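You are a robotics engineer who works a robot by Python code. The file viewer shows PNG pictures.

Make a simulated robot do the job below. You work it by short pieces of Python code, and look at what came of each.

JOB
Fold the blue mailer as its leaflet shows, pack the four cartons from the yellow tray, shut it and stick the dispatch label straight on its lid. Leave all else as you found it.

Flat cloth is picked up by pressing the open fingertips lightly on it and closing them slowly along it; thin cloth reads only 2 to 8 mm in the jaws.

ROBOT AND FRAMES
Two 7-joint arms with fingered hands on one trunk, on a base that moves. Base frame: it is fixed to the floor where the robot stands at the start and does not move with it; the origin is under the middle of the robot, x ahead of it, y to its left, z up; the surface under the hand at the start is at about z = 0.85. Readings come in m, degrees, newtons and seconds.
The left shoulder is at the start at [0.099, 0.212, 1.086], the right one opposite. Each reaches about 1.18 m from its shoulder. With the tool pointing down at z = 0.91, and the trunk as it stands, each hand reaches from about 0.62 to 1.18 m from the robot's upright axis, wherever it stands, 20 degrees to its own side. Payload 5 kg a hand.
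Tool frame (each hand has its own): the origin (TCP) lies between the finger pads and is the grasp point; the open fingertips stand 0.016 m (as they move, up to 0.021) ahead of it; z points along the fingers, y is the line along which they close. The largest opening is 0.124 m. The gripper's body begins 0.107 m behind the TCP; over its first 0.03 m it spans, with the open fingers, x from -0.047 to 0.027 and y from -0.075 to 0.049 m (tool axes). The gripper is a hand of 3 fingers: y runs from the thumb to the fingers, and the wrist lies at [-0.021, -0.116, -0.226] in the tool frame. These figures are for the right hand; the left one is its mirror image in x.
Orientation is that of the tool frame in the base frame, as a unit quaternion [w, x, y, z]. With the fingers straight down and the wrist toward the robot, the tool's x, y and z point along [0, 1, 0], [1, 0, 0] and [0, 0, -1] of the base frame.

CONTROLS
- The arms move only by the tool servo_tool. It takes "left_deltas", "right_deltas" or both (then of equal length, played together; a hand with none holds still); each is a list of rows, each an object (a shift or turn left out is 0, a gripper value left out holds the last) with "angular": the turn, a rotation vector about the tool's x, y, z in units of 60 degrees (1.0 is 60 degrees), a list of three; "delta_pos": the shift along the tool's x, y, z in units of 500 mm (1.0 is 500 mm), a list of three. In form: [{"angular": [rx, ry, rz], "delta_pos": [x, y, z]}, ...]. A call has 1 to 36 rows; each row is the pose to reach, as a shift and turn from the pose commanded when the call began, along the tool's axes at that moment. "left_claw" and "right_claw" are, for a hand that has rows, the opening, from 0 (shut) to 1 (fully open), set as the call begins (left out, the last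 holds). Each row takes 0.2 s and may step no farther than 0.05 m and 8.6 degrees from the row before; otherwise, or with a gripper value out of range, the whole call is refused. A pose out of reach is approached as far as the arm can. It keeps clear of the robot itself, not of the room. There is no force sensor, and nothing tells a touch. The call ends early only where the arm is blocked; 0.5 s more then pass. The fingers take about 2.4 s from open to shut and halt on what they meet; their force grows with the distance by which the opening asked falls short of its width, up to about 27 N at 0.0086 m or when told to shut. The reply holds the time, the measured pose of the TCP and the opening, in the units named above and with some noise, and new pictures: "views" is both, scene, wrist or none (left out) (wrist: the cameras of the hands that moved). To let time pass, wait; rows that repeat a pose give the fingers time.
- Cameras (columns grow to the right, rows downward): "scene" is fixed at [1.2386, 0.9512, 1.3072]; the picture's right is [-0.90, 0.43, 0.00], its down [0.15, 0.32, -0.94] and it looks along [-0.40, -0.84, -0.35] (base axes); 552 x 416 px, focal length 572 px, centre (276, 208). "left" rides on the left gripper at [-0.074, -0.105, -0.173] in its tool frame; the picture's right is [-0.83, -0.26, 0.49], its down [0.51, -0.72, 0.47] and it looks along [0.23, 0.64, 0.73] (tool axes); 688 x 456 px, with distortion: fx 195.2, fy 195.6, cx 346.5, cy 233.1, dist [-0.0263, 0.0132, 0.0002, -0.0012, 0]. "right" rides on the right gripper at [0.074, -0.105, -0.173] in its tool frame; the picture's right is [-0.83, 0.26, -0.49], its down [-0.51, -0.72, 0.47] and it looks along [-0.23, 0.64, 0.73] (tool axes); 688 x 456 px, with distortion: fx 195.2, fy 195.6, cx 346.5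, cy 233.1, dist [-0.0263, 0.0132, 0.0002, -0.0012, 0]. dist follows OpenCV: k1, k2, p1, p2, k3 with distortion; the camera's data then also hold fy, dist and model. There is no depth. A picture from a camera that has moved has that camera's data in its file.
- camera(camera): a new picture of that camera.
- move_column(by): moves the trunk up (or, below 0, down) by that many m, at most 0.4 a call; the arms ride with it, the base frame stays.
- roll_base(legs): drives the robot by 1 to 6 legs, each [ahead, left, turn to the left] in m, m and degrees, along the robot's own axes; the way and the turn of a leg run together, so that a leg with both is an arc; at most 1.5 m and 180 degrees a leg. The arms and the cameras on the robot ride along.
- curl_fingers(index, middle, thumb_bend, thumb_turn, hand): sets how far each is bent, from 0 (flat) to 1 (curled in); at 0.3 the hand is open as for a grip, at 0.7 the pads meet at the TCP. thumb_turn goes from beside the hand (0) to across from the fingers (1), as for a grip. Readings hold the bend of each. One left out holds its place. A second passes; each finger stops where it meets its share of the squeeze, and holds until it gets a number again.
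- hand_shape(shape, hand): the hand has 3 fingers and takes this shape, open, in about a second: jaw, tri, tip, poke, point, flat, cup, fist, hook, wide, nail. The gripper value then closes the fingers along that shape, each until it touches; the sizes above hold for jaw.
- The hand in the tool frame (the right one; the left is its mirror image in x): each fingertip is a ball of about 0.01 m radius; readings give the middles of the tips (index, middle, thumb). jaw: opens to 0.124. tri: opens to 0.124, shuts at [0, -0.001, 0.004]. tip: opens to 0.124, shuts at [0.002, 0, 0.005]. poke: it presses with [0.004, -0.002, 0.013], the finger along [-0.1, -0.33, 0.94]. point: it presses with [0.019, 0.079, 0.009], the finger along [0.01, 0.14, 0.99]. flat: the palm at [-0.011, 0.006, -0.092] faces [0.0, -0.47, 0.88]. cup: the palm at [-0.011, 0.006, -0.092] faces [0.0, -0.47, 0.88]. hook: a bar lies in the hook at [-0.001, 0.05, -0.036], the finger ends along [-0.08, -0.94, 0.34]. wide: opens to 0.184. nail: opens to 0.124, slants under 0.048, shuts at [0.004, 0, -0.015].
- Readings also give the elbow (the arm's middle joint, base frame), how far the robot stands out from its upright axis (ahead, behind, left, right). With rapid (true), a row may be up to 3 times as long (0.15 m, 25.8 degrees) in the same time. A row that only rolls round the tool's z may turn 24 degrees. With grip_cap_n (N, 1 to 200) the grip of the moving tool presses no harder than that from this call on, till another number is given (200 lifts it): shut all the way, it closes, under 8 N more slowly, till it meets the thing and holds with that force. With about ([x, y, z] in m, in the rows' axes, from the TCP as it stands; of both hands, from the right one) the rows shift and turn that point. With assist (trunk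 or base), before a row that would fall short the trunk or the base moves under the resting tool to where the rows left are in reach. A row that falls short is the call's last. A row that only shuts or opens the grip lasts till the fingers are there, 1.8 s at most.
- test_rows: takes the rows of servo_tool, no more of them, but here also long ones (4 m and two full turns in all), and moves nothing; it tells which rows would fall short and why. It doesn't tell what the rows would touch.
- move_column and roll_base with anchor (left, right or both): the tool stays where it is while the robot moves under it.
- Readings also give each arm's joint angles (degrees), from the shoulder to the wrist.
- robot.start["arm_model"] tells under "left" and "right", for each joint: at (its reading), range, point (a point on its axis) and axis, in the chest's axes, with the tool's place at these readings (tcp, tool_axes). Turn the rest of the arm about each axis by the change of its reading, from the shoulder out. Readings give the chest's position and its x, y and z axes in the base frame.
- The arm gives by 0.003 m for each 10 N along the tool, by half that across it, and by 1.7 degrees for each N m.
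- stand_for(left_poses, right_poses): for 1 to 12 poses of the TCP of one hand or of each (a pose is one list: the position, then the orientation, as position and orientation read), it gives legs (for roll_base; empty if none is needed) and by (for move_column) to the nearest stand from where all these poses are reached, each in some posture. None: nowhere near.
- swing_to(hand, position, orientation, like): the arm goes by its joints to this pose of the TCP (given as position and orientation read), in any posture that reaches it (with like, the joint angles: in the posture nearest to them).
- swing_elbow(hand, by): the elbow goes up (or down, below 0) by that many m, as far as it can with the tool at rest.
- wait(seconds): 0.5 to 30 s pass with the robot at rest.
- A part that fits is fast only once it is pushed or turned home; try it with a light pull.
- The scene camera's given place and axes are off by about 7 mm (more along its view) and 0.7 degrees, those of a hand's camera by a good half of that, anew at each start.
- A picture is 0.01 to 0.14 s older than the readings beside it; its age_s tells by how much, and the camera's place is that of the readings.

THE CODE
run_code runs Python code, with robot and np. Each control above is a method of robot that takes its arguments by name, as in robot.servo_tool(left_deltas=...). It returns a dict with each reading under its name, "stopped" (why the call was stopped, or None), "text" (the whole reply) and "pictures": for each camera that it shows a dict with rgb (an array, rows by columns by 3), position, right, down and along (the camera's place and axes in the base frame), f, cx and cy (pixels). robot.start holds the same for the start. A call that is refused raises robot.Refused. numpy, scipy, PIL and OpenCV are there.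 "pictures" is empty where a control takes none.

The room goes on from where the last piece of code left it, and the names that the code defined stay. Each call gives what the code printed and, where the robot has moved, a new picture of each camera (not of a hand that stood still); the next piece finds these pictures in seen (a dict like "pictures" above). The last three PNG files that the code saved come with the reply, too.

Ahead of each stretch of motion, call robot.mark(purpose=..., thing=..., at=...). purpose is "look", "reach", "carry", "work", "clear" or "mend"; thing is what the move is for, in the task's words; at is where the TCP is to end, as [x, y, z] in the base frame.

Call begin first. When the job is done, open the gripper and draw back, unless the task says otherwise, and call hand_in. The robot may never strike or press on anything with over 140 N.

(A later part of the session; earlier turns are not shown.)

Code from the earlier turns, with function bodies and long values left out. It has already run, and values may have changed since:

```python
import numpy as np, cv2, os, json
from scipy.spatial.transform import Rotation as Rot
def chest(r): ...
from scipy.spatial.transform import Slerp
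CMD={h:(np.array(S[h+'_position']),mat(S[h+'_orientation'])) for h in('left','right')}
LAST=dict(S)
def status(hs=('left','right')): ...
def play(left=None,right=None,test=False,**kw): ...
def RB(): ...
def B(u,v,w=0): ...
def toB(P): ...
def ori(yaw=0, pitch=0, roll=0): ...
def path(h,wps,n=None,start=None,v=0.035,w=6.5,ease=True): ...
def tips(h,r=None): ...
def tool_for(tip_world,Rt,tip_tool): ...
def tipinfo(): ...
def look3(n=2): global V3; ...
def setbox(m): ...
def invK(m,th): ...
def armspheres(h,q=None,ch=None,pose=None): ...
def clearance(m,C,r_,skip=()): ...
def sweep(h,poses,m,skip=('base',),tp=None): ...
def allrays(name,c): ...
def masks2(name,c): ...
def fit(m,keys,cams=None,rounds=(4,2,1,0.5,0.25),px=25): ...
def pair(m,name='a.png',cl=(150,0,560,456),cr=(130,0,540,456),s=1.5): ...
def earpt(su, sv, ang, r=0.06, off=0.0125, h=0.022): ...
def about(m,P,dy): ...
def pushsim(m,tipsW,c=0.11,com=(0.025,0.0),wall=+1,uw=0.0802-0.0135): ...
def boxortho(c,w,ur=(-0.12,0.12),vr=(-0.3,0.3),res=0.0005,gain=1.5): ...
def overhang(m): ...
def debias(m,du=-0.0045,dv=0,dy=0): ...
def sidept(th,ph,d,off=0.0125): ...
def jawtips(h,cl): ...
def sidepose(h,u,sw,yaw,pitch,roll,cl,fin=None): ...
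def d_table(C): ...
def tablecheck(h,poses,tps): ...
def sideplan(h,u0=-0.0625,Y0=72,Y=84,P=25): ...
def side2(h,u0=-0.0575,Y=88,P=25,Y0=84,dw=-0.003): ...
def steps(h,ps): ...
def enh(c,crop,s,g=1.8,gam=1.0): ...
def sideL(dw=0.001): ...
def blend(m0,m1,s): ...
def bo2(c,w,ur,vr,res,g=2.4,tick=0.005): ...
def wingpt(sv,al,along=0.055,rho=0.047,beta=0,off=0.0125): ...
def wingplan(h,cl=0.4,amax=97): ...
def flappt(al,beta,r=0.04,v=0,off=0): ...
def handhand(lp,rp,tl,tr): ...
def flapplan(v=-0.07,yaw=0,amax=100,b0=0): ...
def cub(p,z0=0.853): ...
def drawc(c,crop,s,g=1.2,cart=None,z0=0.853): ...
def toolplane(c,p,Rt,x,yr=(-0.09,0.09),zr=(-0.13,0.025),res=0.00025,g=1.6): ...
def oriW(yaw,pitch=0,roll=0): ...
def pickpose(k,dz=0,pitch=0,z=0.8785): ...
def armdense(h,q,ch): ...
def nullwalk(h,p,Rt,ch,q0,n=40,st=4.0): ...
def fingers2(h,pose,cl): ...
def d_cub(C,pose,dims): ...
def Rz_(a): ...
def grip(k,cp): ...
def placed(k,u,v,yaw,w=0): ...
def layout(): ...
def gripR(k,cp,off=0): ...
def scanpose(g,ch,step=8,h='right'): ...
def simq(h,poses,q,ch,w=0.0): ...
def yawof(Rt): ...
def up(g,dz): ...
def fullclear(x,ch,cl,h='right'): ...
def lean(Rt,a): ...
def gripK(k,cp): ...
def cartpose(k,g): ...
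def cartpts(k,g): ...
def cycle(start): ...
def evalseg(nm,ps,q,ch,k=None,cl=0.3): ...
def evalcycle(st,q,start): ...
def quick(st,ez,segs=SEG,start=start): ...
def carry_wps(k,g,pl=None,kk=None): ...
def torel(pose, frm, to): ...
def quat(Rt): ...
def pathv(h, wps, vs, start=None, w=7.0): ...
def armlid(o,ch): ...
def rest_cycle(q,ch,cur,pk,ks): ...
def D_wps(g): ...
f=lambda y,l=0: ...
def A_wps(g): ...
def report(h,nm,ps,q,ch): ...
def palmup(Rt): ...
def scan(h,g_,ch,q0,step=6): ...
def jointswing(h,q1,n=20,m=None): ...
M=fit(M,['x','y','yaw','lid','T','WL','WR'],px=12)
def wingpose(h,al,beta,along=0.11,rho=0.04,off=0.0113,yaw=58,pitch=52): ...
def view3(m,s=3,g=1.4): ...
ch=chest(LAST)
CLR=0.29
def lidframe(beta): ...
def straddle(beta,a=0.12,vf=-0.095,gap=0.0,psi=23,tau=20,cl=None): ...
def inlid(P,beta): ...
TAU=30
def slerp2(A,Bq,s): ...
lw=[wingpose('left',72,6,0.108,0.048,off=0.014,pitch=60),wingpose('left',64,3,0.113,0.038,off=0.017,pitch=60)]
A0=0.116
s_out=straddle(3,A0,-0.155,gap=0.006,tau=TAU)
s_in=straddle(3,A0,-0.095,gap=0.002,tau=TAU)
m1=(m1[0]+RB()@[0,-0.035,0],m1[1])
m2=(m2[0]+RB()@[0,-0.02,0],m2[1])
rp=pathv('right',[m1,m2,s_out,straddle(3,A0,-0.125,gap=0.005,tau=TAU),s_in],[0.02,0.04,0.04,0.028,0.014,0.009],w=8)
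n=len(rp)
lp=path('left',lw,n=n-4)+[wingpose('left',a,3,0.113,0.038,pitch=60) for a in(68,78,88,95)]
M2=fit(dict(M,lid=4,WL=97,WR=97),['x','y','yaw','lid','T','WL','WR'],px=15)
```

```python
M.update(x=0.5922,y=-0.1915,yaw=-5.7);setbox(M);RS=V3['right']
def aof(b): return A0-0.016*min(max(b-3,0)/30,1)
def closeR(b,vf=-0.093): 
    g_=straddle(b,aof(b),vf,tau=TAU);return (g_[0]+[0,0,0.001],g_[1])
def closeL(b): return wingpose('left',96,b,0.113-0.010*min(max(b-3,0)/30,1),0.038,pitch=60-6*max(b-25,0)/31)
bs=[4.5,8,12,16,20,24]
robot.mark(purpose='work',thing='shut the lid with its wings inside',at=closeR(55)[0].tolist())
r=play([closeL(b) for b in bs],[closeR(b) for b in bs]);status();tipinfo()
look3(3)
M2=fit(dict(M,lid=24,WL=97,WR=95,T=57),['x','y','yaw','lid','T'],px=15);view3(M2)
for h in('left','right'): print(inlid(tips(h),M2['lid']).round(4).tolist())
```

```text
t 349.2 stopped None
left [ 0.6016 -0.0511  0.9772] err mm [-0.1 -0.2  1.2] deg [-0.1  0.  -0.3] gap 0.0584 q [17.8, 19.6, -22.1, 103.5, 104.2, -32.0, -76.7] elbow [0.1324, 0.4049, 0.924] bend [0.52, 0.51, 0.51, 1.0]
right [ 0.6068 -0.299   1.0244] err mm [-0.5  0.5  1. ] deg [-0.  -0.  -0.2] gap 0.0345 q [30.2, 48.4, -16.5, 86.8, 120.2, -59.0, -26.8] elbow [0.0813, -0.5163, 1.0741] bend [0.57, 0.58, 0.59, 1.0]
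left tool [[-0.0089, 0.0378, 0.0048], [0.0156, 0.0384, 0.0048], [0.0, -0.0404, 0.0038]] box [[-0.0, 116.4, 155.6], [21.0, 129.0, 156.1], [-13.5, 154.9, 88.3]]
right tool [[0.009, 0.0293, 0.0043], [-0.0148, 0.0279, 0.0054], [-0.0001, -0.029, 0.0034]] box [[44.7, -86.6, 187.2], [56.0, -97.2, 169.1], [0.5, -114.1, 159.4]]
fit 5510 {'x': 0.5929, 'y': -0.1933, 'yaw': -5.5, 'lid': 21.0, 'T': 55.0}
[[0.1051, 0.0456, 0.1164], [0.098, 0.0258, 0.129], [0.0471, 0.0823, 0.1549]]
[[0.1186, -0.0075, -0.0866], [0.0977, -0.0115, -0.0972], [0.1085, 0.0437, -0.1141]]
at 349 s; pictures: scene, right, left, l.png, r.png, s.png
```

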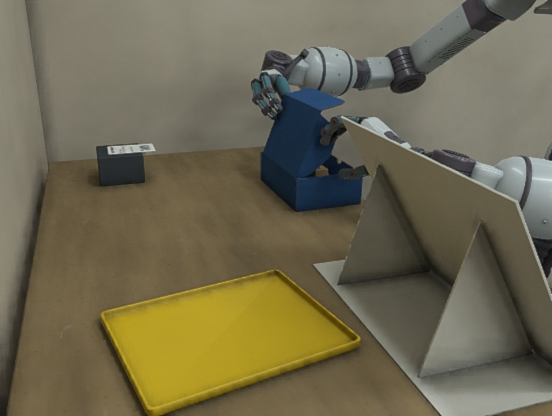

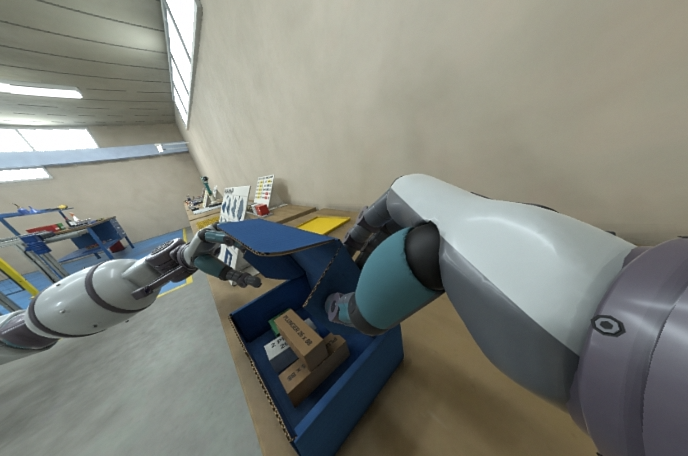

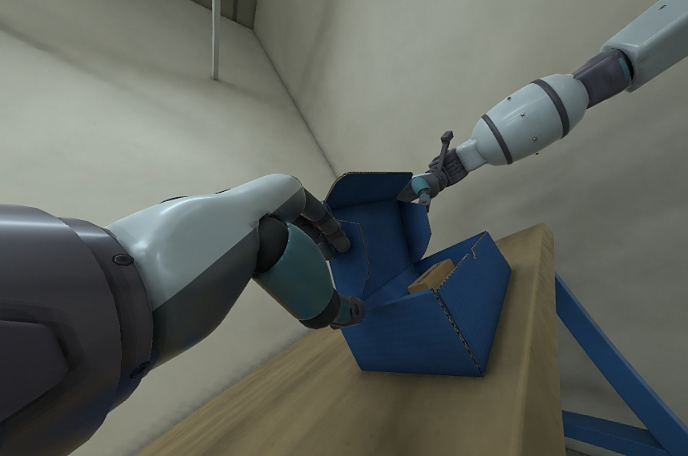

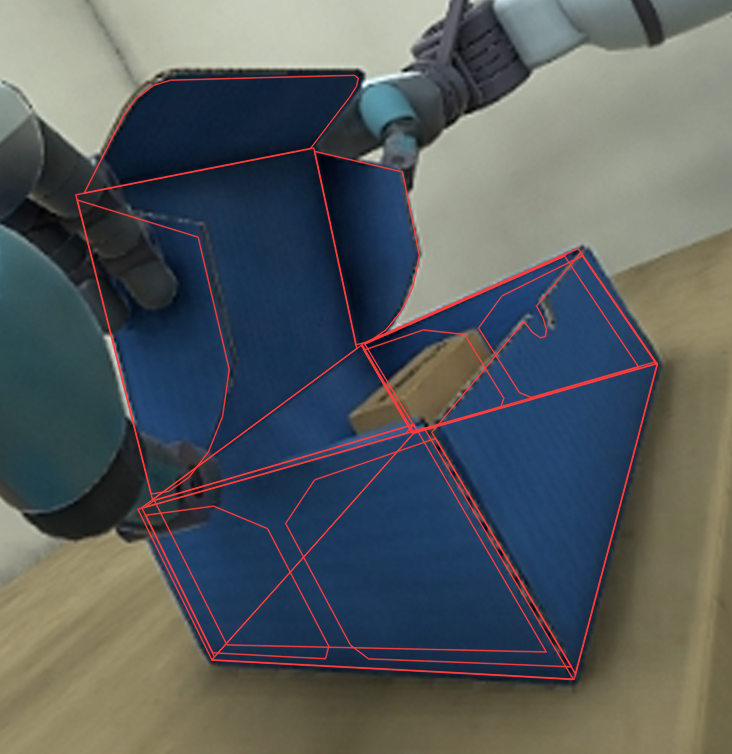

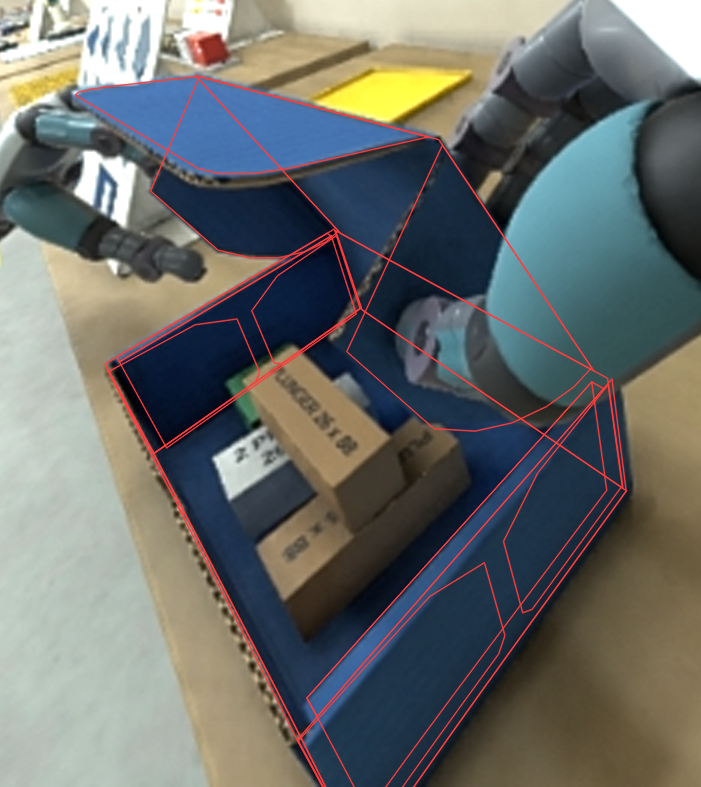

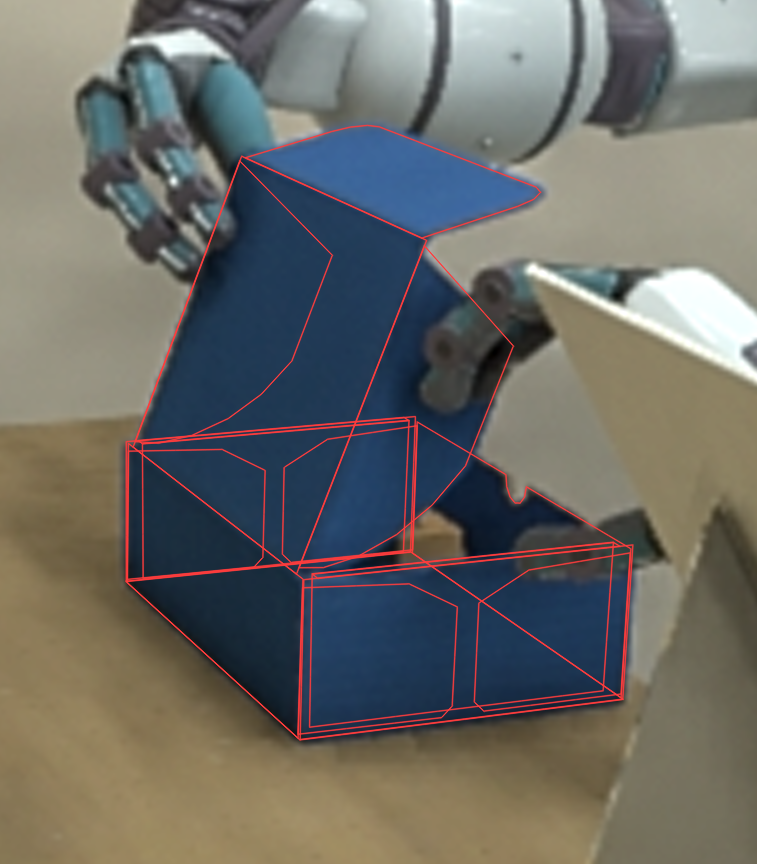

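```python
bs=[27.5,32,37,42,47,51.5,55.5,58]
lp=[closeL(b-min(2.5,(b-24)*0.3)) for b in bs];rp=[closeR(b,-0.094) for b in bs]
report('left','c',lp,LAST['left_joint angles'],ch);report('right','c',rp,LAST['right_joint angles'],ch)
r=play(lp,rp);status();tipinfo()
look3(3)
M2=fit(dict(M,lid=55,WL=97,WR=97,T=56),['x','y','yaw','lid','T'],px=15);view3(M2)
for h in('left','right'): print(inlid(tips(h),M2['lid']).round(4).tolist())
```

```text
left c 8 mg 40 err 0.0 easel 0.089 wall 0.84 table 0.07 [ 15.  22. -25. 104.  99. -30. -74.] [0.11 0.43 0.93] dq 1.0
  right c 8 mg 37 err 0.0 easel 0.524 wall 0.213 table 0.097 [ 15.  37.  -0.  89. 127. -62. -69.] [ 0.01 -0.45  0.99] dq 6.0
t 351.3 stopped None
left [ 0.5707 -0.0472  0.9247] err mm [-1.5 -1.9  0.9] deg [-0.2 -0.2  0.1] gap 0.0589 q [15.1, 22.5, -25.1, 104.3, 99.8, -29.7, -74.3] elbow [0.1098, 0.4305, 0.9266] bend [0.52, 0.51, 0.51, 1.0]
right [ 0.5667 -0.296   0.9731] err mm [-0.1  0.5 -0.8] deg [ 0.3 -0.2 -0.2] gap 0.0354 q [15.3, 37.0, 0.0, 88.9, 126.6, -61.7, -68.5] elbow [0.0111, -0.4465, 0.9926] bend [0.58, 0.6, 0.58, 1.0]
left tool [[-0.0075, 0.0392, 0.0036], [0.0156, 0.0384, 0.0048], [0.0, -0.0404, 0.0038]] box [[-28.4, 115.6, 102.4], [-8.6, 127.5, 101.1], [-46.6, 158.8, 37.7]]
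right tool [[0.0078, 0.0276, 0.0052], [-0.0153, 0.0259, 0.0051], [-0.0005, -0.0283, 0.0039]] box [[-6.8, -88.1, 142.2], [11.7, -99.5, 134.1], [-27.4, -114.5, 96.6]]
fit 2283 {'x': 0.5929, 'y': -0.195, 'yaw': -5.9, 'lid': 55.0, 'T': 62.0}
[[0.1054, 0.0388, 0.1156], [0.0884, 0.0285, 0.1275], [0.0831, 0.1023, 0.1588]]
[[0.1105, -0.0061, -0.0881], [0.0907, -0.0101, -0.0995], [0.1012, 0.043, -0.1145]]
at 351 s; pictures: scene, right, left, l.png, r.png, s.png
```

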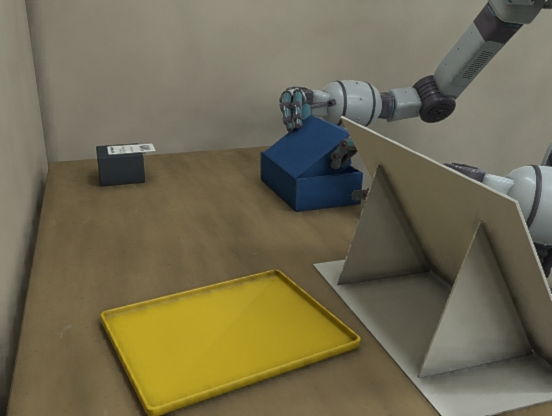

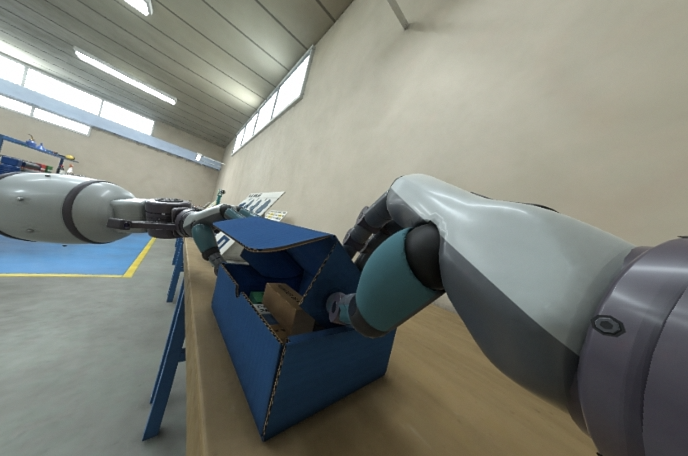

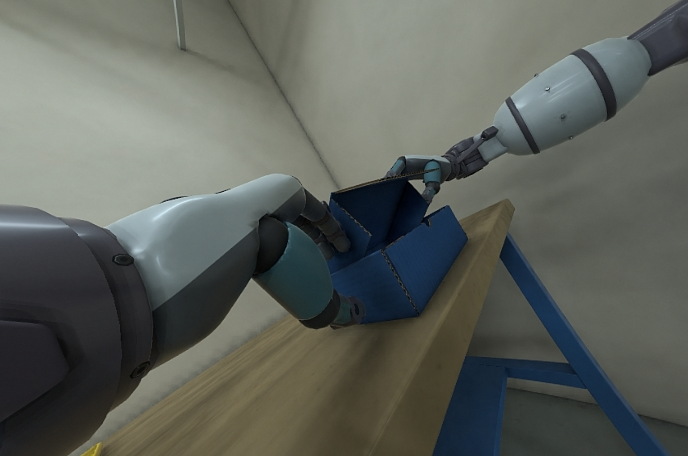

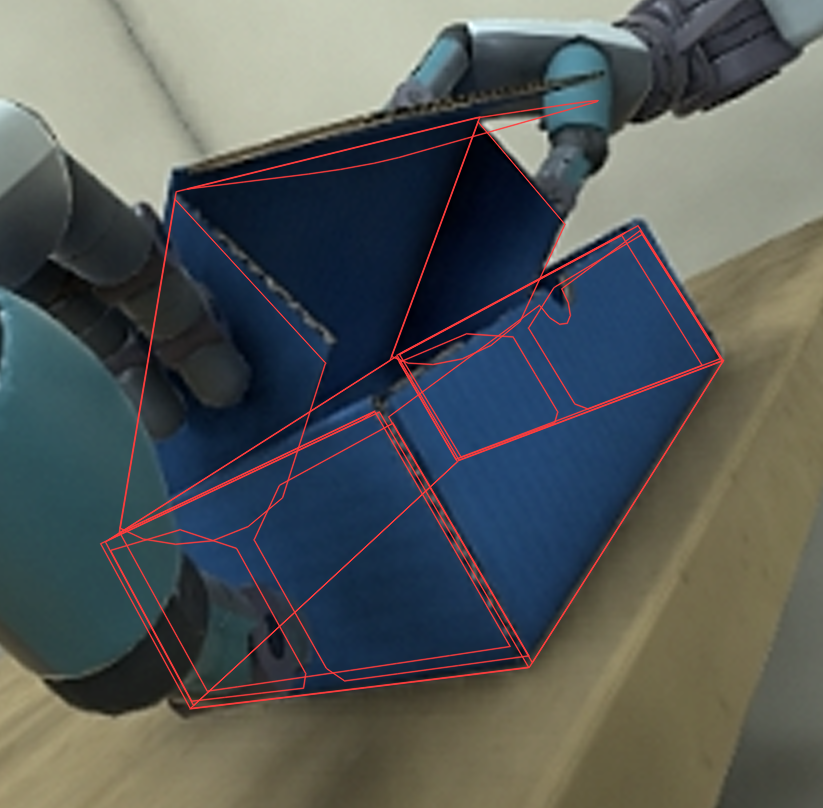

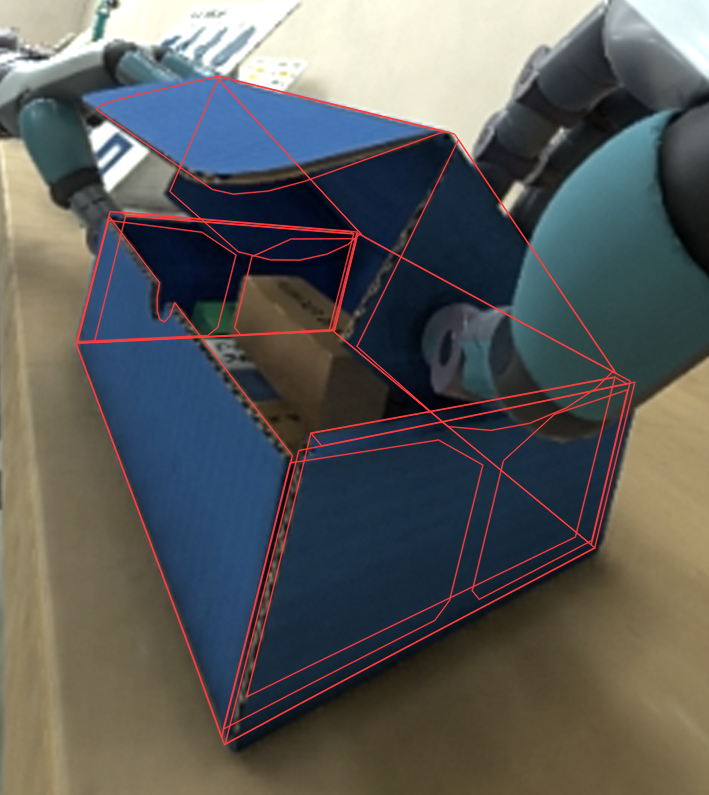

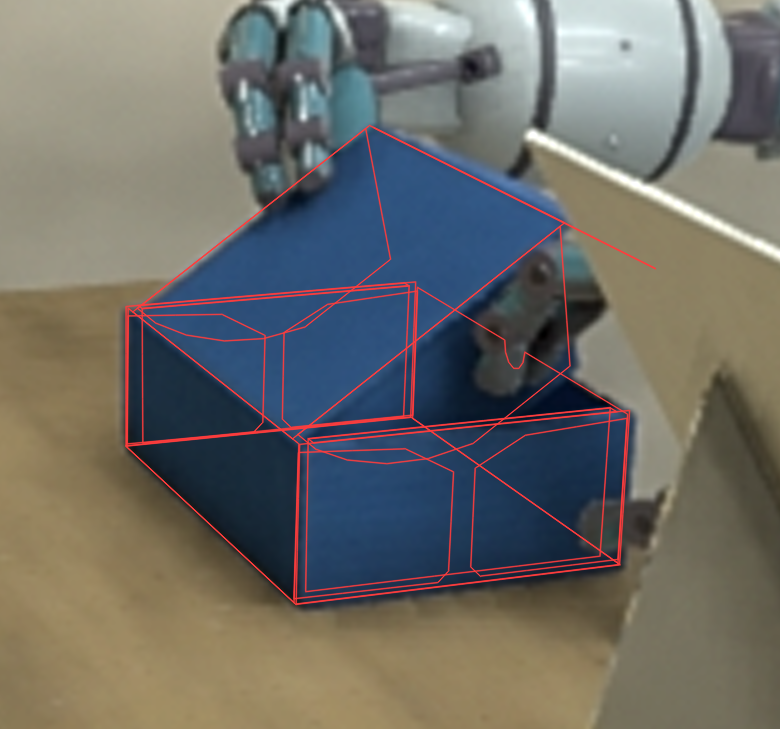

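```python
M.update(x=0.5928,y=-0.193,yaw=-5.7,lid=54.5,T=55,WL=91,WR=91);setbox(M);ch=chest(LAST)
TP={h:np.array(LAST[h+'_fingertips']) for h in('left','right')}
TR=np.array([0.0085,0.0272,0.005])
ir0=CMD['right'][0]+CMD['right'][1]@TR;print(inlid(ir0,54.5),toB(ir0))
IR0=inlid(ir0,54.5)
def lidR(beta,yaw,pitch,a=None,v=None,df=0):
    o,e1,e2,ev=lidframe(beta);return tool_for(o+(a or IR0[0])*e1+(IR0[1]+df)*e2+(v or IR0[2])*ev,ori(yaw,pitch),TR)
def flapL(al,beta,r=0.042,off=0.0113,v=0.0,yaw=-38,pitch=48):
    return tool_for(flappt(al,beta,r,v,-off),ori(yaw,pitch),TP['left'][1])
print(toB(flappt(55,54.5,0.042,0,-0.0113)),toB(flappt(55,54.5,0.042,0,0)))
def keepidx(A,Bq,tp,n):
    pa,pb=A[0]+A[1]@tp,Bq[0]+Bq[1]@tp;out=[]
    for s in np.linspace(0,1,n+1)[1:]:
        s=s-0.5*np.sin(2*np.pi*s)/(2*np.pi);out.append(tool_for(pa+(pb-pa)*s,slerp2(A,Bq,s)[1],tp))
    return out
lw=[(CMD['left'][0]+RB()@[-0.008,0.025,0.008],CMD['left'][1]),tool_for(B(-0.055,0.16,0.15),ori(-52,52),TP['left'][1]),tool_for(B(-0.092,0.105,0.192),ori(-46,50),TP['left'][1]),flapL(55,54.5,off=0.034,v=0.03),flapL(55,54.5,off=0.016)]
lp=pathv('left',lw,[0.016,0.028,0.036,0.036,0.026,0.012])
rp=keepidx(CMD['right'],lidR(54.5,62,24),TR,len(lp))
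KF=[(60,54.5,0.042),(70,54.5,0.042),(80,54.5,0.041),(90,55,0.040),(97,55.5,0.039),(101,56,0.038)]
lp2=[flapL(a,b,r_) for a,b,r_ in KF]
KF2=[(102,59,0.037),(103,62,0.036),(103,65,0.035),(102,68,0.033),(100,71,0.031),(98,73,0.029)]
lp3=[flapL(a,b,r_) for a,b,r_ in KF2]
report('left','all',lp+lp2+lp3,LAST['left_joint angles'],ch);o=report('right','turn',rp,LAST['right_joint angles'],ch)
report('right','down',[lidR(b,62,24-(b-54)*0.45) for b in range(56,93,4)],o[-1][0],ch)
for p in lp: C,r_=fingers2('left',p,0.46);print('L',(toB(p[0])*1000).round(),clearance(M,C,r_,('base',)))
for (a,b,_),p in zip(KF+KF2,lp2+lp3):
    C,r_=fingers2('left',p,0.46);m=dict(M,T=a,lid=b);k=[i for i in range(16) if i!=6];print('F',a,b,clearance(m,C[k],r_[k],('base',)),clearance(m,C[[6]],r_[[6]],('base','T')),round((d_table(C)-r_).min(),3))
for p in rp[::2]: C,r_=fingers2('right',p,CLR);print('R',clearance(M,C[1:12],r_[1:12],('base',)),clearance(M,C[12:],r_[12:],('base',)))
```

```text
[ 0.11214804 -0.00487115 -0.08701671] [-0.00827277 -0.08701671  0.14289037]
[-8.05856572e-02 -4.88023601e-20  1.38266167e-01] [-8.43576747e-02 -5.20662541e-18  1.48918016e-01]
  left all 24 mg 15 err 0.0 easel 0.102 wall 0.675 table 0.075 [  1.  -2. -28. 113.  24. -24. -29.] [-0.03  0.24  0.89] dq 21.0
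  right turn 12 mg 39 err 0.0 easel 0.484 wall 0.184 table 0.103 [ 25.  53. -14. 101. 102. -58. -55.] [ 0.04 -0.54  1.09] dq 3.0
  right down 10 mg 41 err 0.0 easel 0.453 wall 0.174 table 0.149 [ 29.  55. -24. 103.  86. -62. -43.] [ 0.06 -0.55  1.11] dq 2.0
L [-39. 162.  75.] (0.012, 'WL', 1)
L [-54. 172.  91.] (0.022, 'WL', 1)
L [-75. 173. 113.] (0.027, 'WL', 0)
L [-97. 165. 136.] (0.026, 'T', 0)
L [-115.  143.  155.] (0.028, 'T', 0)
L [-123.  113.  166.] (0.031, 'T', 6)
L [-118.   89.  146.] (0.01, 'T', 6)
L [-113.   72.  122.] (-0.008, 'T', 6)
L [-109.   54.  101.] (-0.011, 'T', 1)
L [-106.   32.   92.] (-0.01, 'T', 8)
L [-109.   16.  100.] (-0.011, 'T', 1)
L [-112.    6.  109.] (-0.008, 'T', 7)
F 60 54.5 (-0.006, 'T', 0) (0.031, 'lid', 0) 0.074
F 70 54.5 (-0.008, 'T', 0) (0.031, 'lid', 0) 0.067
F 80 54.5 (-0.01, 'T', 6) (0.03, 'lid', 0) 0.063
F 90 55 (-0.01, 'T', 0) (0.028, 'lid', 0) 0.059
F 97 55.5 (-0.01, 'T', 0) (0.025, 'lid', 0) 0.057
F 101 56 (-0.01, 'T', 0) (0.023, 'lid', 0) 0.056
F 102 59 (-0.01, 'T', 0) (0.022, 'lid', 0) 0.05
F 103 62 (-0.011, 'T', 7) (0.021, 'lid', 0) 0.044
F 103 65 (-0.01, 'lid', 7) (0.02, 'lid', 0) 0.038
F 102 68 (-0.01, 'T', 0) (0.018, 'lid', 0) 0.033
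F 100 71 (-0.01, 'T', 0) (0.017, 'lid', 0) 0.027
F 98 73 (-0.01, 'T', 0) (0.016, 'lid', 0) 0.024
R (0.001, 'lid', 5) (-0.006, 'WR', 0)
R (0.002, 'lid', 5) (-0.003, 'WR', 0)
R (0.003, 'lid', 5) (0.003, 'WR', 0)
R (0.005, 'lid', 5) (0.008, 'WR', 0)
R (0.006, 'lid', 5) (0.012, 'WR', 0)
R (0.007, 'lid', 5) (0.014, 'WR', 0)
at 351 s; pictures: none, as the robot has not moved
```

```python
def flapL(al,beta,r=0.042,off=0.0113,v=0.012,yaw=-52,pitch=46):
    return tool_for(flappt(al,beta,r,v,off),ori(yaw,pitch),TP['left'][1])
lw=[(CMD['left'][0]+RB()@[-0.006,0.025,0.008],CMD['left'][1]),tool_for(B(-0.05,0.16,0.15),ori(-56,52),TP['left'][1]),tool_for(B(-0.085,0.11,0.19),ori(-54,49),TP['left'][1]),flapL(55,54.5,off=0.036,v=0.04),flapL(55,54.5,off=0.016)]
lp=pathv('left',lw,[0.016,0.028,0.036,0.036,0.026,0.012])
rp=keepidx(CMD['right'],lidR(54.5,62,24),TR,len(lp))
lp2=[flapL(a,b,r_) for a,b,r_ in KF];lp3=[flapL(a,b,r_) for a,b,r_ in KF2]
o=report('left','all',lp+lp2+lp3,LAST['left_joint angles'],ch);print([x[0].round().tolist() for x in o[::3]])
for p in lp: C,r_=fingers2('left',p,0.46);print('L',(toB(p[0])*1000).round(),clearance(M,C,r_,('base',)))
for (a,b,_),p in zip(KF+KF2,lp2+lp3):
    C,r_=fingers2('left',p,0.46);m=dict(M,T=a,lid=b);k=[i for i in range(16) if i!=6];print('F',a,b,clearance(m,C[k],r_[k],('base',)),clearance(m,C[[6]],r_[[6]],('base',)),clearance(m,C[[6]],r_[[6]],('base','T')),round((d_table(C)-r_).min(),3))
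handhand(lp[-3:]+lp2+lp3,[rp[-1]],TP['left'],TP['right'])
```

```text
left all 22 mg 17 err 0.0 easel 0.101 wall 0.703 table 0.075 [ 10.  15. -35. 115.  41. -26. -27.] [0.06 0.37 0.9 ] dq 18.0
[[14.0, 24.0, -24.0, 105.0, 101.0, -31.0, -75.0], [13.0, 34.0, -29.0, 121.0, 74.0, -22.0, -40.0], [10.0, 18.0, -28.0, 127.0, 42.0, -36.0, -22.0], [10.0, 11.0, -32.0, 123.0, 35.0, -37.0, -22.0], [11.0, 12.0, -32.0, 120.0, 37.0, -33.0, -23.0], [12.0, 13.0, -33.0, 117.0, 39.0, -31.0, -24.0], [11.0, 14.0, -34.0, 116.0, 40.0, -28.0, -26.0], [10.0, 15.0, -35.0, 115.0, 41.0, -26.0, -27.0]]
L [-38. 163.  76.] (0.013, 'WL', 1)
L [-52. 173.  93.] (0.023, 'WL', 1)
L [-73. 174. 117.] (0.028, 'WL', 0)
L [-93. 164. 141.] (0.026, 'T', 0)
L [-108.  140.  160.] (0.028, 'T', 6)
L [-120.  108.  164.] (0.028, 'T', 6)
L [-126.   79.  162.] (0.027, 'T', 12)
L [-127.   53.  158.] (0.024, 'T', 6)
L [-124.   36.  149.] (0.014, 'T', 6)
L [-121.   26.  140.] (0.004, 'T', 6)
F 60 54.5 (0.008, 'T', 0) (-0.001, 'T', 0) (0.031, 'lid', 0) 0.097
F 70 54.5 (0.01, 'T', 0) (-0.001, 'T', 0) (0.031, 'lid', 0) 0.089
F 80 54.5 (0.012, 'T', 6) (-0.001, 'T', 0) (0.03, 'lid', 0) 0.082
F 90 55 (0.009, 'T', 6) (-0.002, 'T', 0) (0.029, 'lid', 0) 0.075
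F 97 55.5 (0.006, 'T', 6) (-0.002, 'T', 0) (0.028, 'lid', 0) 0.07
F 101 56 (0.004, 'T', 6) (-0.002, 'T', 0) (0.028, 'lid', 0) 0.068
F 102 59 (0.003, 'T', 6) (-0.002, 'T', 0) (0.027, 'lid', 0) 0.06
F 103 62 (0.001, 'T', 6) (-0.002, 'T', 0) (0.026, 'lid', 0) 0.053
F 103 65 (-0.0, 'T', 6) (-0.002, 'T', 0) (0.025, 'lid', 0) 0.047
F 102 68 (-0.001, 'T', 6) (-0.002, 'T', 0) (0.019, 'F', 0) 0.041
F 100 71 (-0.001, 'T', 6) (-0.002, 'T', 0) (0.013, 'F', 0) 0.037
F 98 73 (-0.001, 'T', 6) (-0.002, 'T', 0) (0.01, 'F', 0) 0.035
hand-hand [(0.135, 17, 20), (0.121, 17, 20), (0.11, 18, 17), (0.108, 18, 17), (0.106, 18, 17), (0.104, 18, 17), (0.102, 18, 17), (0.1, 18, 17), (0.099, 18, 17), (0.101, 18, 17), (0.104, 18, 17), (0.106, 18, 17), (0.109, 18, 17), (0.112, 18, 17), (0.114, 18, 17)]
at 351 s; pictures: none, as the robot has not moved
```

```python
lp2=[flapL(a,b,r_,pitch=p) for (a,b,r_),p in zip(KF,(47,48,50,52,53,54))]
robot.mark(purpose='work',thing='tuck flap of the mailer lid',at=lp2[-1][0].tolist())
r=play(lp+lp2,rp);status();tipinfo()
look3(3)
M2=fit(dict(M,lid=55,T=100),['x','y','yaw','lid','T'],px=15);view3(M2)
```

```text
t 355.5 stopped None
left [ 0.4931 -0.1603  0.9557] err mm [-1.6 -0.4  2.9] deg [ 0.  -0.3 -0.4] gap 0.0582 q [15.1, 19.8, -40.6, 114.3, 42.2, -14.6, -22.6] elbow [0.1054, 0.4039, 0.9148] bend [0.51, 0.52, 0.51, 1.0]
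right [ 0.5686 -0.3048  0.9888] err mm [0.5 1.  0.4] deg [-0.  -0.2 -0.2] gap 0.0366 q [24.4, 52.8, -14.2, 100.9, 101.8, -58.0, -55.1] elbow [0.0383, -0.5335, 1.0915] bend [0.59, 0.58, 0.58, 1.0]
left tool [[-0.009, 0.0391, 0.0051], [0.0143, 0.0386, 0.004], [0.0, -0.0404, 0.0038]] box [[-93.2, -4.4, 132.3], [-75.4, 10.8, 132.7], [-114.9, 39.1, 68.7]]
right tool [[0.0076, 0.0268, 0.0047], [-0.0148, 0.0279, 0.0053], [-0.0003, -0.0299, 0.0033]] box [[-7.2, -86.8, 143.4], [13.1, -96.3, 143.4], [-24.9, -136.7, 121.6]]
fit 1098 {'x': 0.5928, 'y': -0.1928, 'yaw': -5.7, 'lid': 59.5, 'T': 91.5}
at 356 s; pictures: scene, right, left, l.png, r.png, s.png
```

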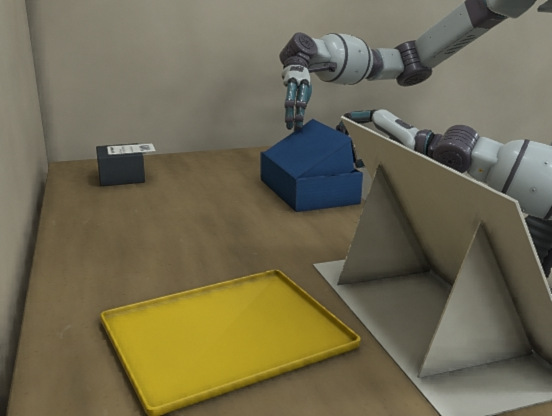

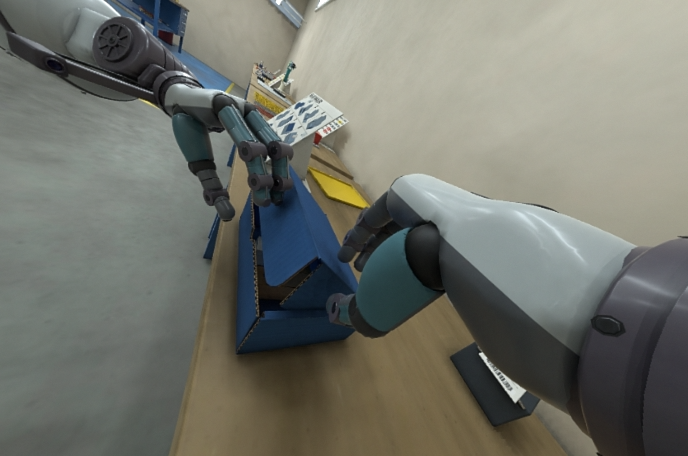

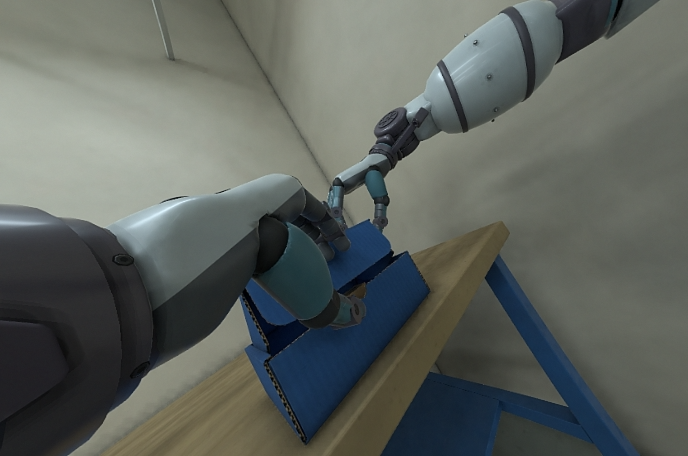

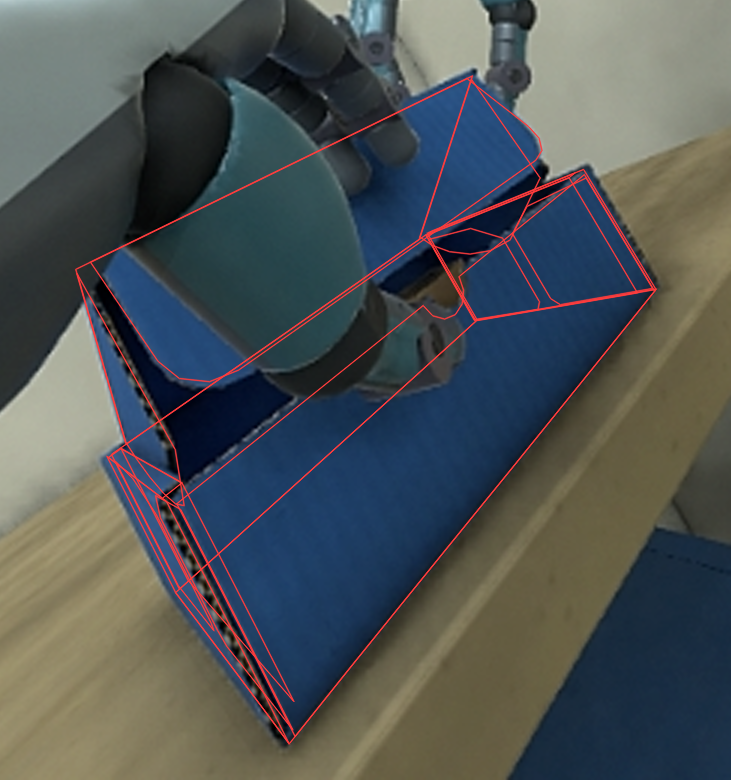

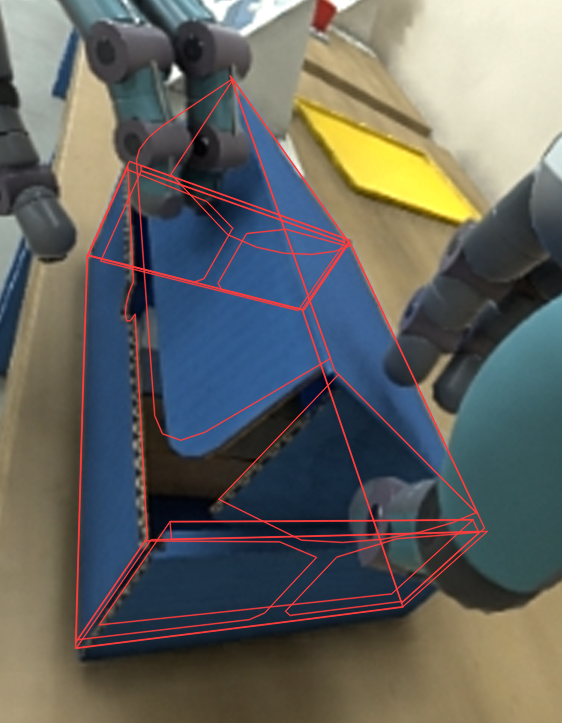

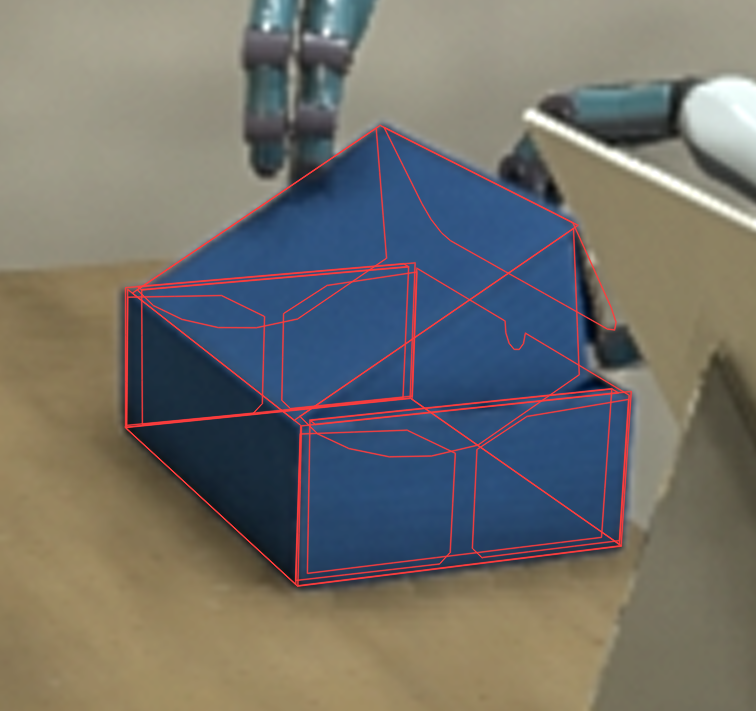

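```python
L0c=CMD['left'];F0=flappt(94,59.5,0.0263,0,0.0121)
def flapL2(al,beta): return (L0c[0]+flappt(al,beta,0.0263,0,0.0121)-F0,L0c[1])
for a,b in((94,59.5),(99,60),(103,61),(104,63),(104,66),(103,69),(100,72)): print(a,b,toB(flappt(a,b,0.0645)).round(4),(toB(flapL2(a,b)[0])-toB(L0c[0])).round(4))
K=[(98,60),(102,61),(104,63)]
r=play([flapL2(a,b) for a,b in K],[lidR(b-1.5,62,23) for a,b in K]);status();tipinfo()
look3(3)
M2=fit(dict(M,lid=63,T=102),['x','y','yaw','lid','T'],px=15);view3(M2)
```

```text
94 59.5 [-0.0808 -0.      0.094 ] [0. 0. 0.]
99 60 [-0.0758  0.      0.0903] [ 0.0012  0.     -0.0032]
103 61 [-0.0718  0.      0.0862] [ 0.0017 -0.     -0.0073]
104 63 [-0.0711 -0.      0.0806] [ 0.0003 -0.     -0.013 ]
104 66 [-0.0712  0.      0.0727] [-0.0019 -0.     -0.0211]
103 69 [-0.0721 -0.      0.0649] [-0.0041 -0.     -0.0291]
100 72 [-0.0748 -0.      0.0574] [-0.0068 -0.     -0.0367]
t 356.5 stopped None
left [ 0.4921 -0.1594  0.942 ] err mm [-3.   0.5  2.2] deg [-0.  -0.2 -0.4] gap 0.0571 q [15.3, 20.6, -41.8, 112.9, 42.9, -12.5, -22.9] elbow [0.1042, 0.4079, 0.9165] bend [0.51, 0.51, 0.51, 1.0]
right [ 0.5611 -0.3036  0.9782] err mm [0.8 1.6 0.6] deg [ 0.2 -0.  -0.2] gap 0.0369 q [23.5, 53.2, -14.4, 101.3, 101.3, -57.8, -54.8] elbow [0.0358, -0.5415, 1.0904] bend [0.59, 0.58, 0.58, 1.0]
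left tool [[-0.009, 0.0391, 0.0051], [0.0162, 0.0392, 0.0059], [0.0, -0.0404, 0.0038]] box [[-94.2, -3.5, 118.7], [-73.8, 11.3, 118.3], [-116.0, 39.8, 55.0]]
right tool [[0.0088, 0.027, 0.0051], [-0.0148, 0.0279, 0.0053], [-0.0003, -0.0299, 0.0033]] box [[-15.6, -85.4, 132.1], [5.6, -95.8, 132.3], [-32.7, -136.4, 111.4]]
fit 760 {'x': 0.5966, 'y': -0.1945, 'yaw': -6.4, 'lid': 63.5, 'T': 104.0}
at 357 s; pictures: scene, right, left, l.png, r.png, s.png
```

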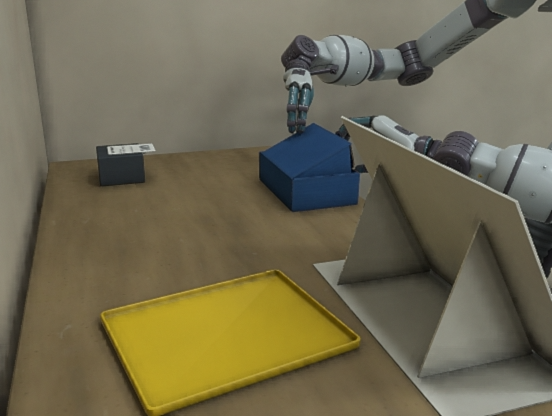

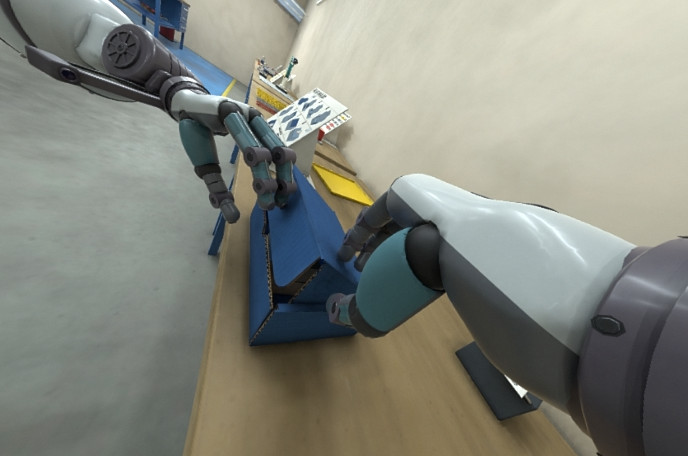

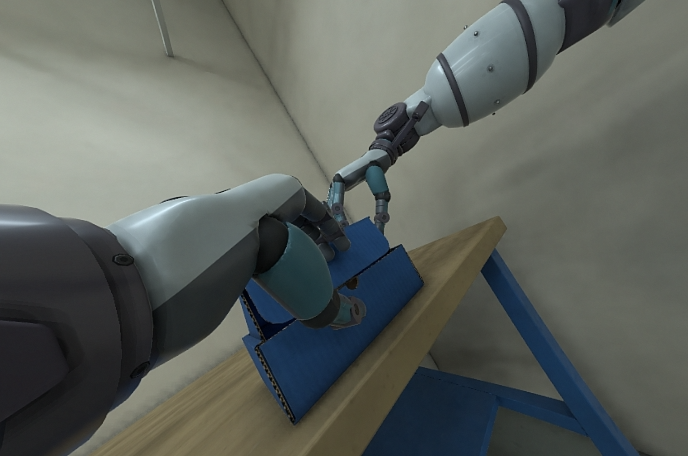

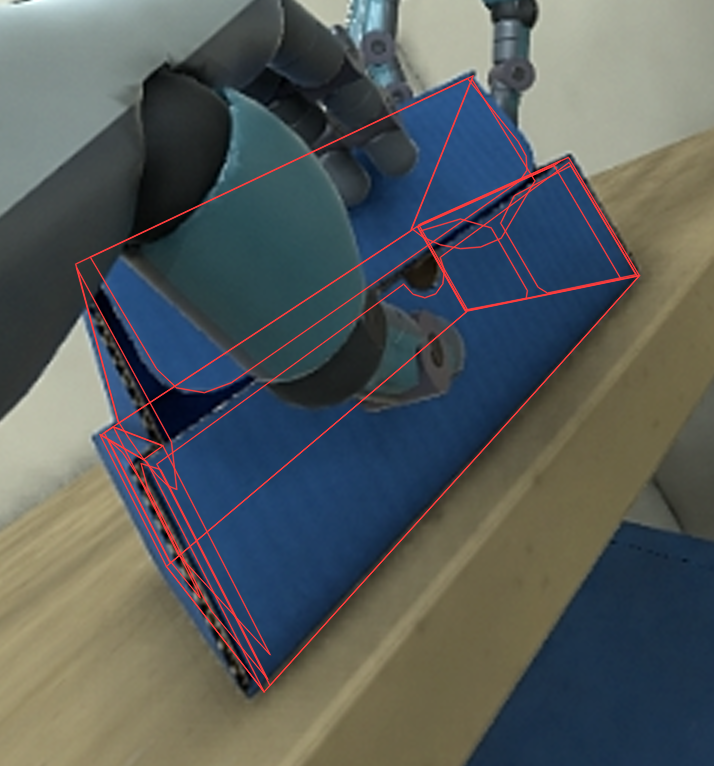

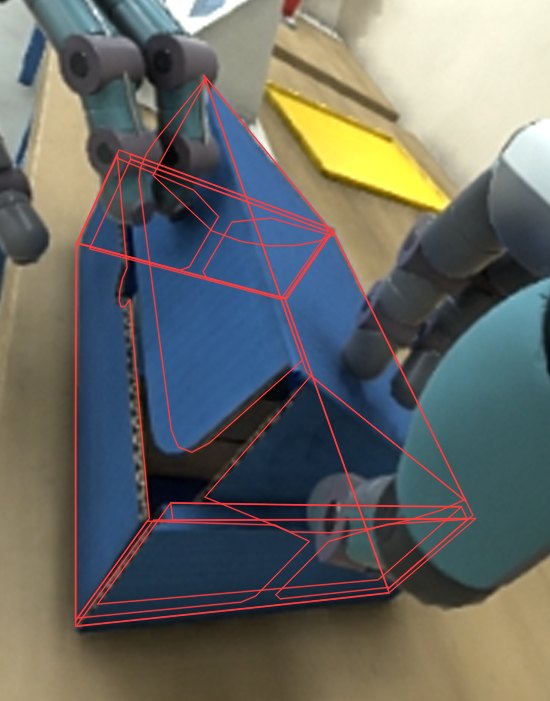

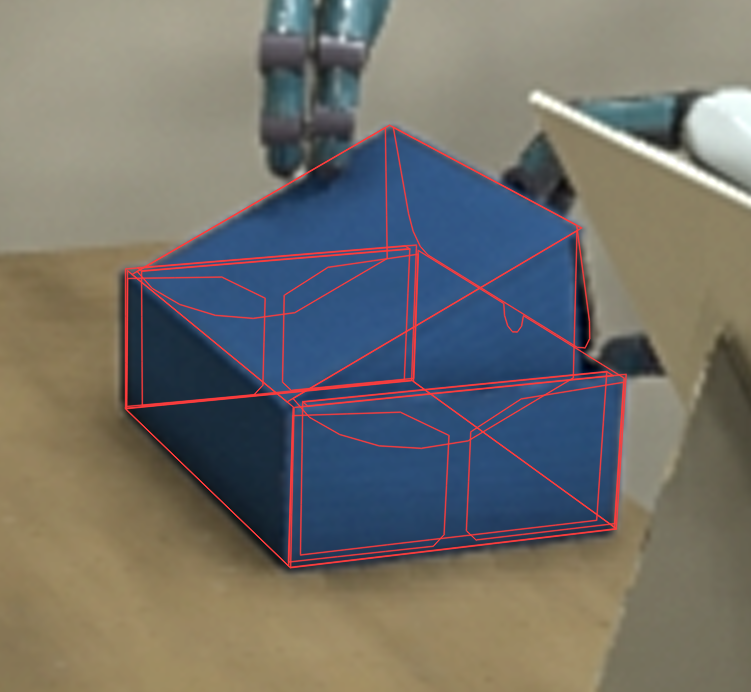

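```python
M.update(x=0.5966,y=-0.1942,yaw=-6.4,lid=63.5,T=98.5);setbox(M);ch=chest(LAST)
Rb=lean(ori(84,12),-8);tpR=np.array(LAST['right_fingertips'])
print(((tpR-tpR[0])@Rb.T@RB()).round(4))
def blockR(u,w=0.058,v=0.04): return tool_for(B(u,v,w),Rb,tpR[0])
rw=[tool_for(B(0.0,-0.075,0.148),ori(64,21),tpR[0]),tool_for(B(0.07,-0.01,0.13),slerp2((0,ori(64,21)),(0,Rb),0.7)[1],tpR[0]),blockR(0.106,0.09,0.035),blockR(0.102,0.061),blockR(0.0925)]
rp=pathv('right',rw,[0.014,0.028,0.036,0.026,0.012,0.005])
report('right','blk',rp,LAST['right_joint angles'],ch)
for p in rp:
    C,r_=fingers2('right',p,CLR);C1,r1=armspheres('right',None,None,p);print((toB(p[0])*1000).round(),clearance(M,C,r_,('base',)),clearance(M,C1[8:],r1[8:],('base',)))
handhand([CMD['left']],rp,TP['left'],tpR)
print(toB(tips('left')).round(4),toB(flappt(98.5,63.5,0.025,0,0.0115)).round(4))
```

```text
[[ 0.      0.      0.    ]
 [ 0.0234 -0.0008 -0.0032]
 [ 0.0034 -0.0564 -0.0113]]
  right blk 11 mg 31 err 0.0 easel 0.334 wall 0.184 table 0.124 [ 56.  30. -38.  64.  94. -83. -68.] [ 0.27 -0.41  1.09] dq 7.0
[ -14. -109.  137.] (0.009, 'WR', 12) (0.071, 'lid', 8)
[  4. -98. 143.] (0.005, 'lid', 12) (0.077, 'lid', 8)
[ 25. -82. 140.] (0.009, 'lid', 12) (0.082, 'lid', 8)
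[ 47. -63. 136.] (0.016, 'lid', 12) (0.089, 'lid', 8)
[ 70. -42. 129.] (0.021, 'lid', 12) (0.097, 'lid', 8)
[ 91. -21. 118.] (0.022, 'lid', 12) (0.1, 'lid', 8)
[107.  -3. 104.] (0.019, 'lid', 12) (0.096, 'lid', 8)
[112.   8.  83.] (0.016, 'K', 0) (0.082, 'lid', 8)
[110.  11.  66.] (0.012, 'K', 0) (0.065, 'lid', 8)
[105.  12.  57.] (0.006, 'K', 0) (0.055, 'lid', 8)
[99. 12. 56.] (0.0, 'K', 0) (0.051, 'lid', 8)
hand-hand [(0.097, 18, 17), (0.101, 18, 17), (0.105, 18, 17), (0.113, 18, 17), (0.126, 18, 17), (0.142, 18, 17), (0.158, 18, 17), (0.166, 18, 17), (0.164, 18, 20), (0.158, 18, 20), (0.153, 18, 20)]
[[-0.0981 -0.0039  0.1187]
 [-0.0779  0.0112  0.1183]
 [-0.1204  0.0392  0.055 ]] [-0.0758 -0.      0.1221]
at 357 s; pictures: none, as the robot has not moved
```

```python
Rb=lean(ori(81,12),-8);print(((tpR-tpR[0])@Rb.T@RB()).round(4))
rw=[tool_for(B(-0.003,-0.08,0.155),ori(63,20),tpR[0]),tool_for(B(0.07,-0.01,0.136),slerp2((0,ori(64,20)),(0,Rb),0.7)[1],tpR[0]),blockR(0.106,0.092,0.035),blockR(0.102,0.061),blockR(0.0915)]
rp=pathv('right',rw,[0.014,0.028,0.036,0.026,0.012,0.005])
print([clearance(M,*fingers2('right',p,CLR),('base',)) for p in rp])
l0=CMD['left'];l1=(l0[0]+RB()@[0.0025,0,0.0],l0[1])
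robot.mark(purpose='work',thing='steady the mailer and tuck its flap in',at=rp[-1][0].tolist())
r=play([l0]*len(rp)+[l1],rp);status();tipinfo()
look3(3)
M2=fit(dict(M,lid=63,T=102),['x','y','yaw','lid','T'],px=15);view3(M2)
```

```text
[[ 0.      0.      0.    ]
 [ 0.0233 -0.0021 -0.0032]
 [ 0.0004 -0.0565 -0.0113]]
[(0.012, 'WR', 12), (0.013, 'lid', 12), (0.014, 'lid', 12), (0.021, 'lid', 12), (0.026, 'lid', 12), (0.025, 'lid', 12), (0.019, 'lid', 12), (0.014, 'K', 12), (0.011, 'K', 13), (0.005, 'K', 13), (-0.002, 'K', 13)]
t 359.4 stopped None
left [ 0.4951 -0.1608  0.941 ] err mm [-2.5 -0.6  1.2] deg [-0.4 -0.2 -0.3] gap 0.0581 q [16.0, 21.0, -42.6, 112.2, 43.6, -11.3, -22.9] elbow [0.1129, 0.4096, 0.919] bend [0.51, 0.52, 0.51, 1.0]
right [ 0.6946 -0.1921  0.9086] err mm [0.8 1.3 0.5] deg [-0.1 -0.1  0.1] gap 0.0369 q [54.3, 30.7, -37.0, 67.0, 93.3, -80.2, -65.2] elbow [0.2639, -0.4104, 1.0915] bend [0.58, 0.58, 0.58, 1.0]
left tool [[-0.009, 0.0391, 0.0051], [0.0158, 0.0381, 0.0046], [0.0, -0.0404, 0.0038]] box [[-95.0, -4.8, 117.9], [-76.1, 11.4, 117.3], [-117.3, 37.9, 53.9]]
right tool [[0.0084, 0.0277, 0.0051], [-0.0148, 0.0279, 0.0053], [-0.0003, -0.0299, 0.0033]] box [[92.6, 42.0, 58.5], [115.4, 39.3, 55.3], [92.6, -15.2, 47.2]]
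fit 649 {'x': 0.5986, 'y': -0.1932, 'yaw': -7.1, 'lid': 64.0, 'T': 100.0}
at 359 s; pictures: scene, right, l.png, r.png, s.png
```

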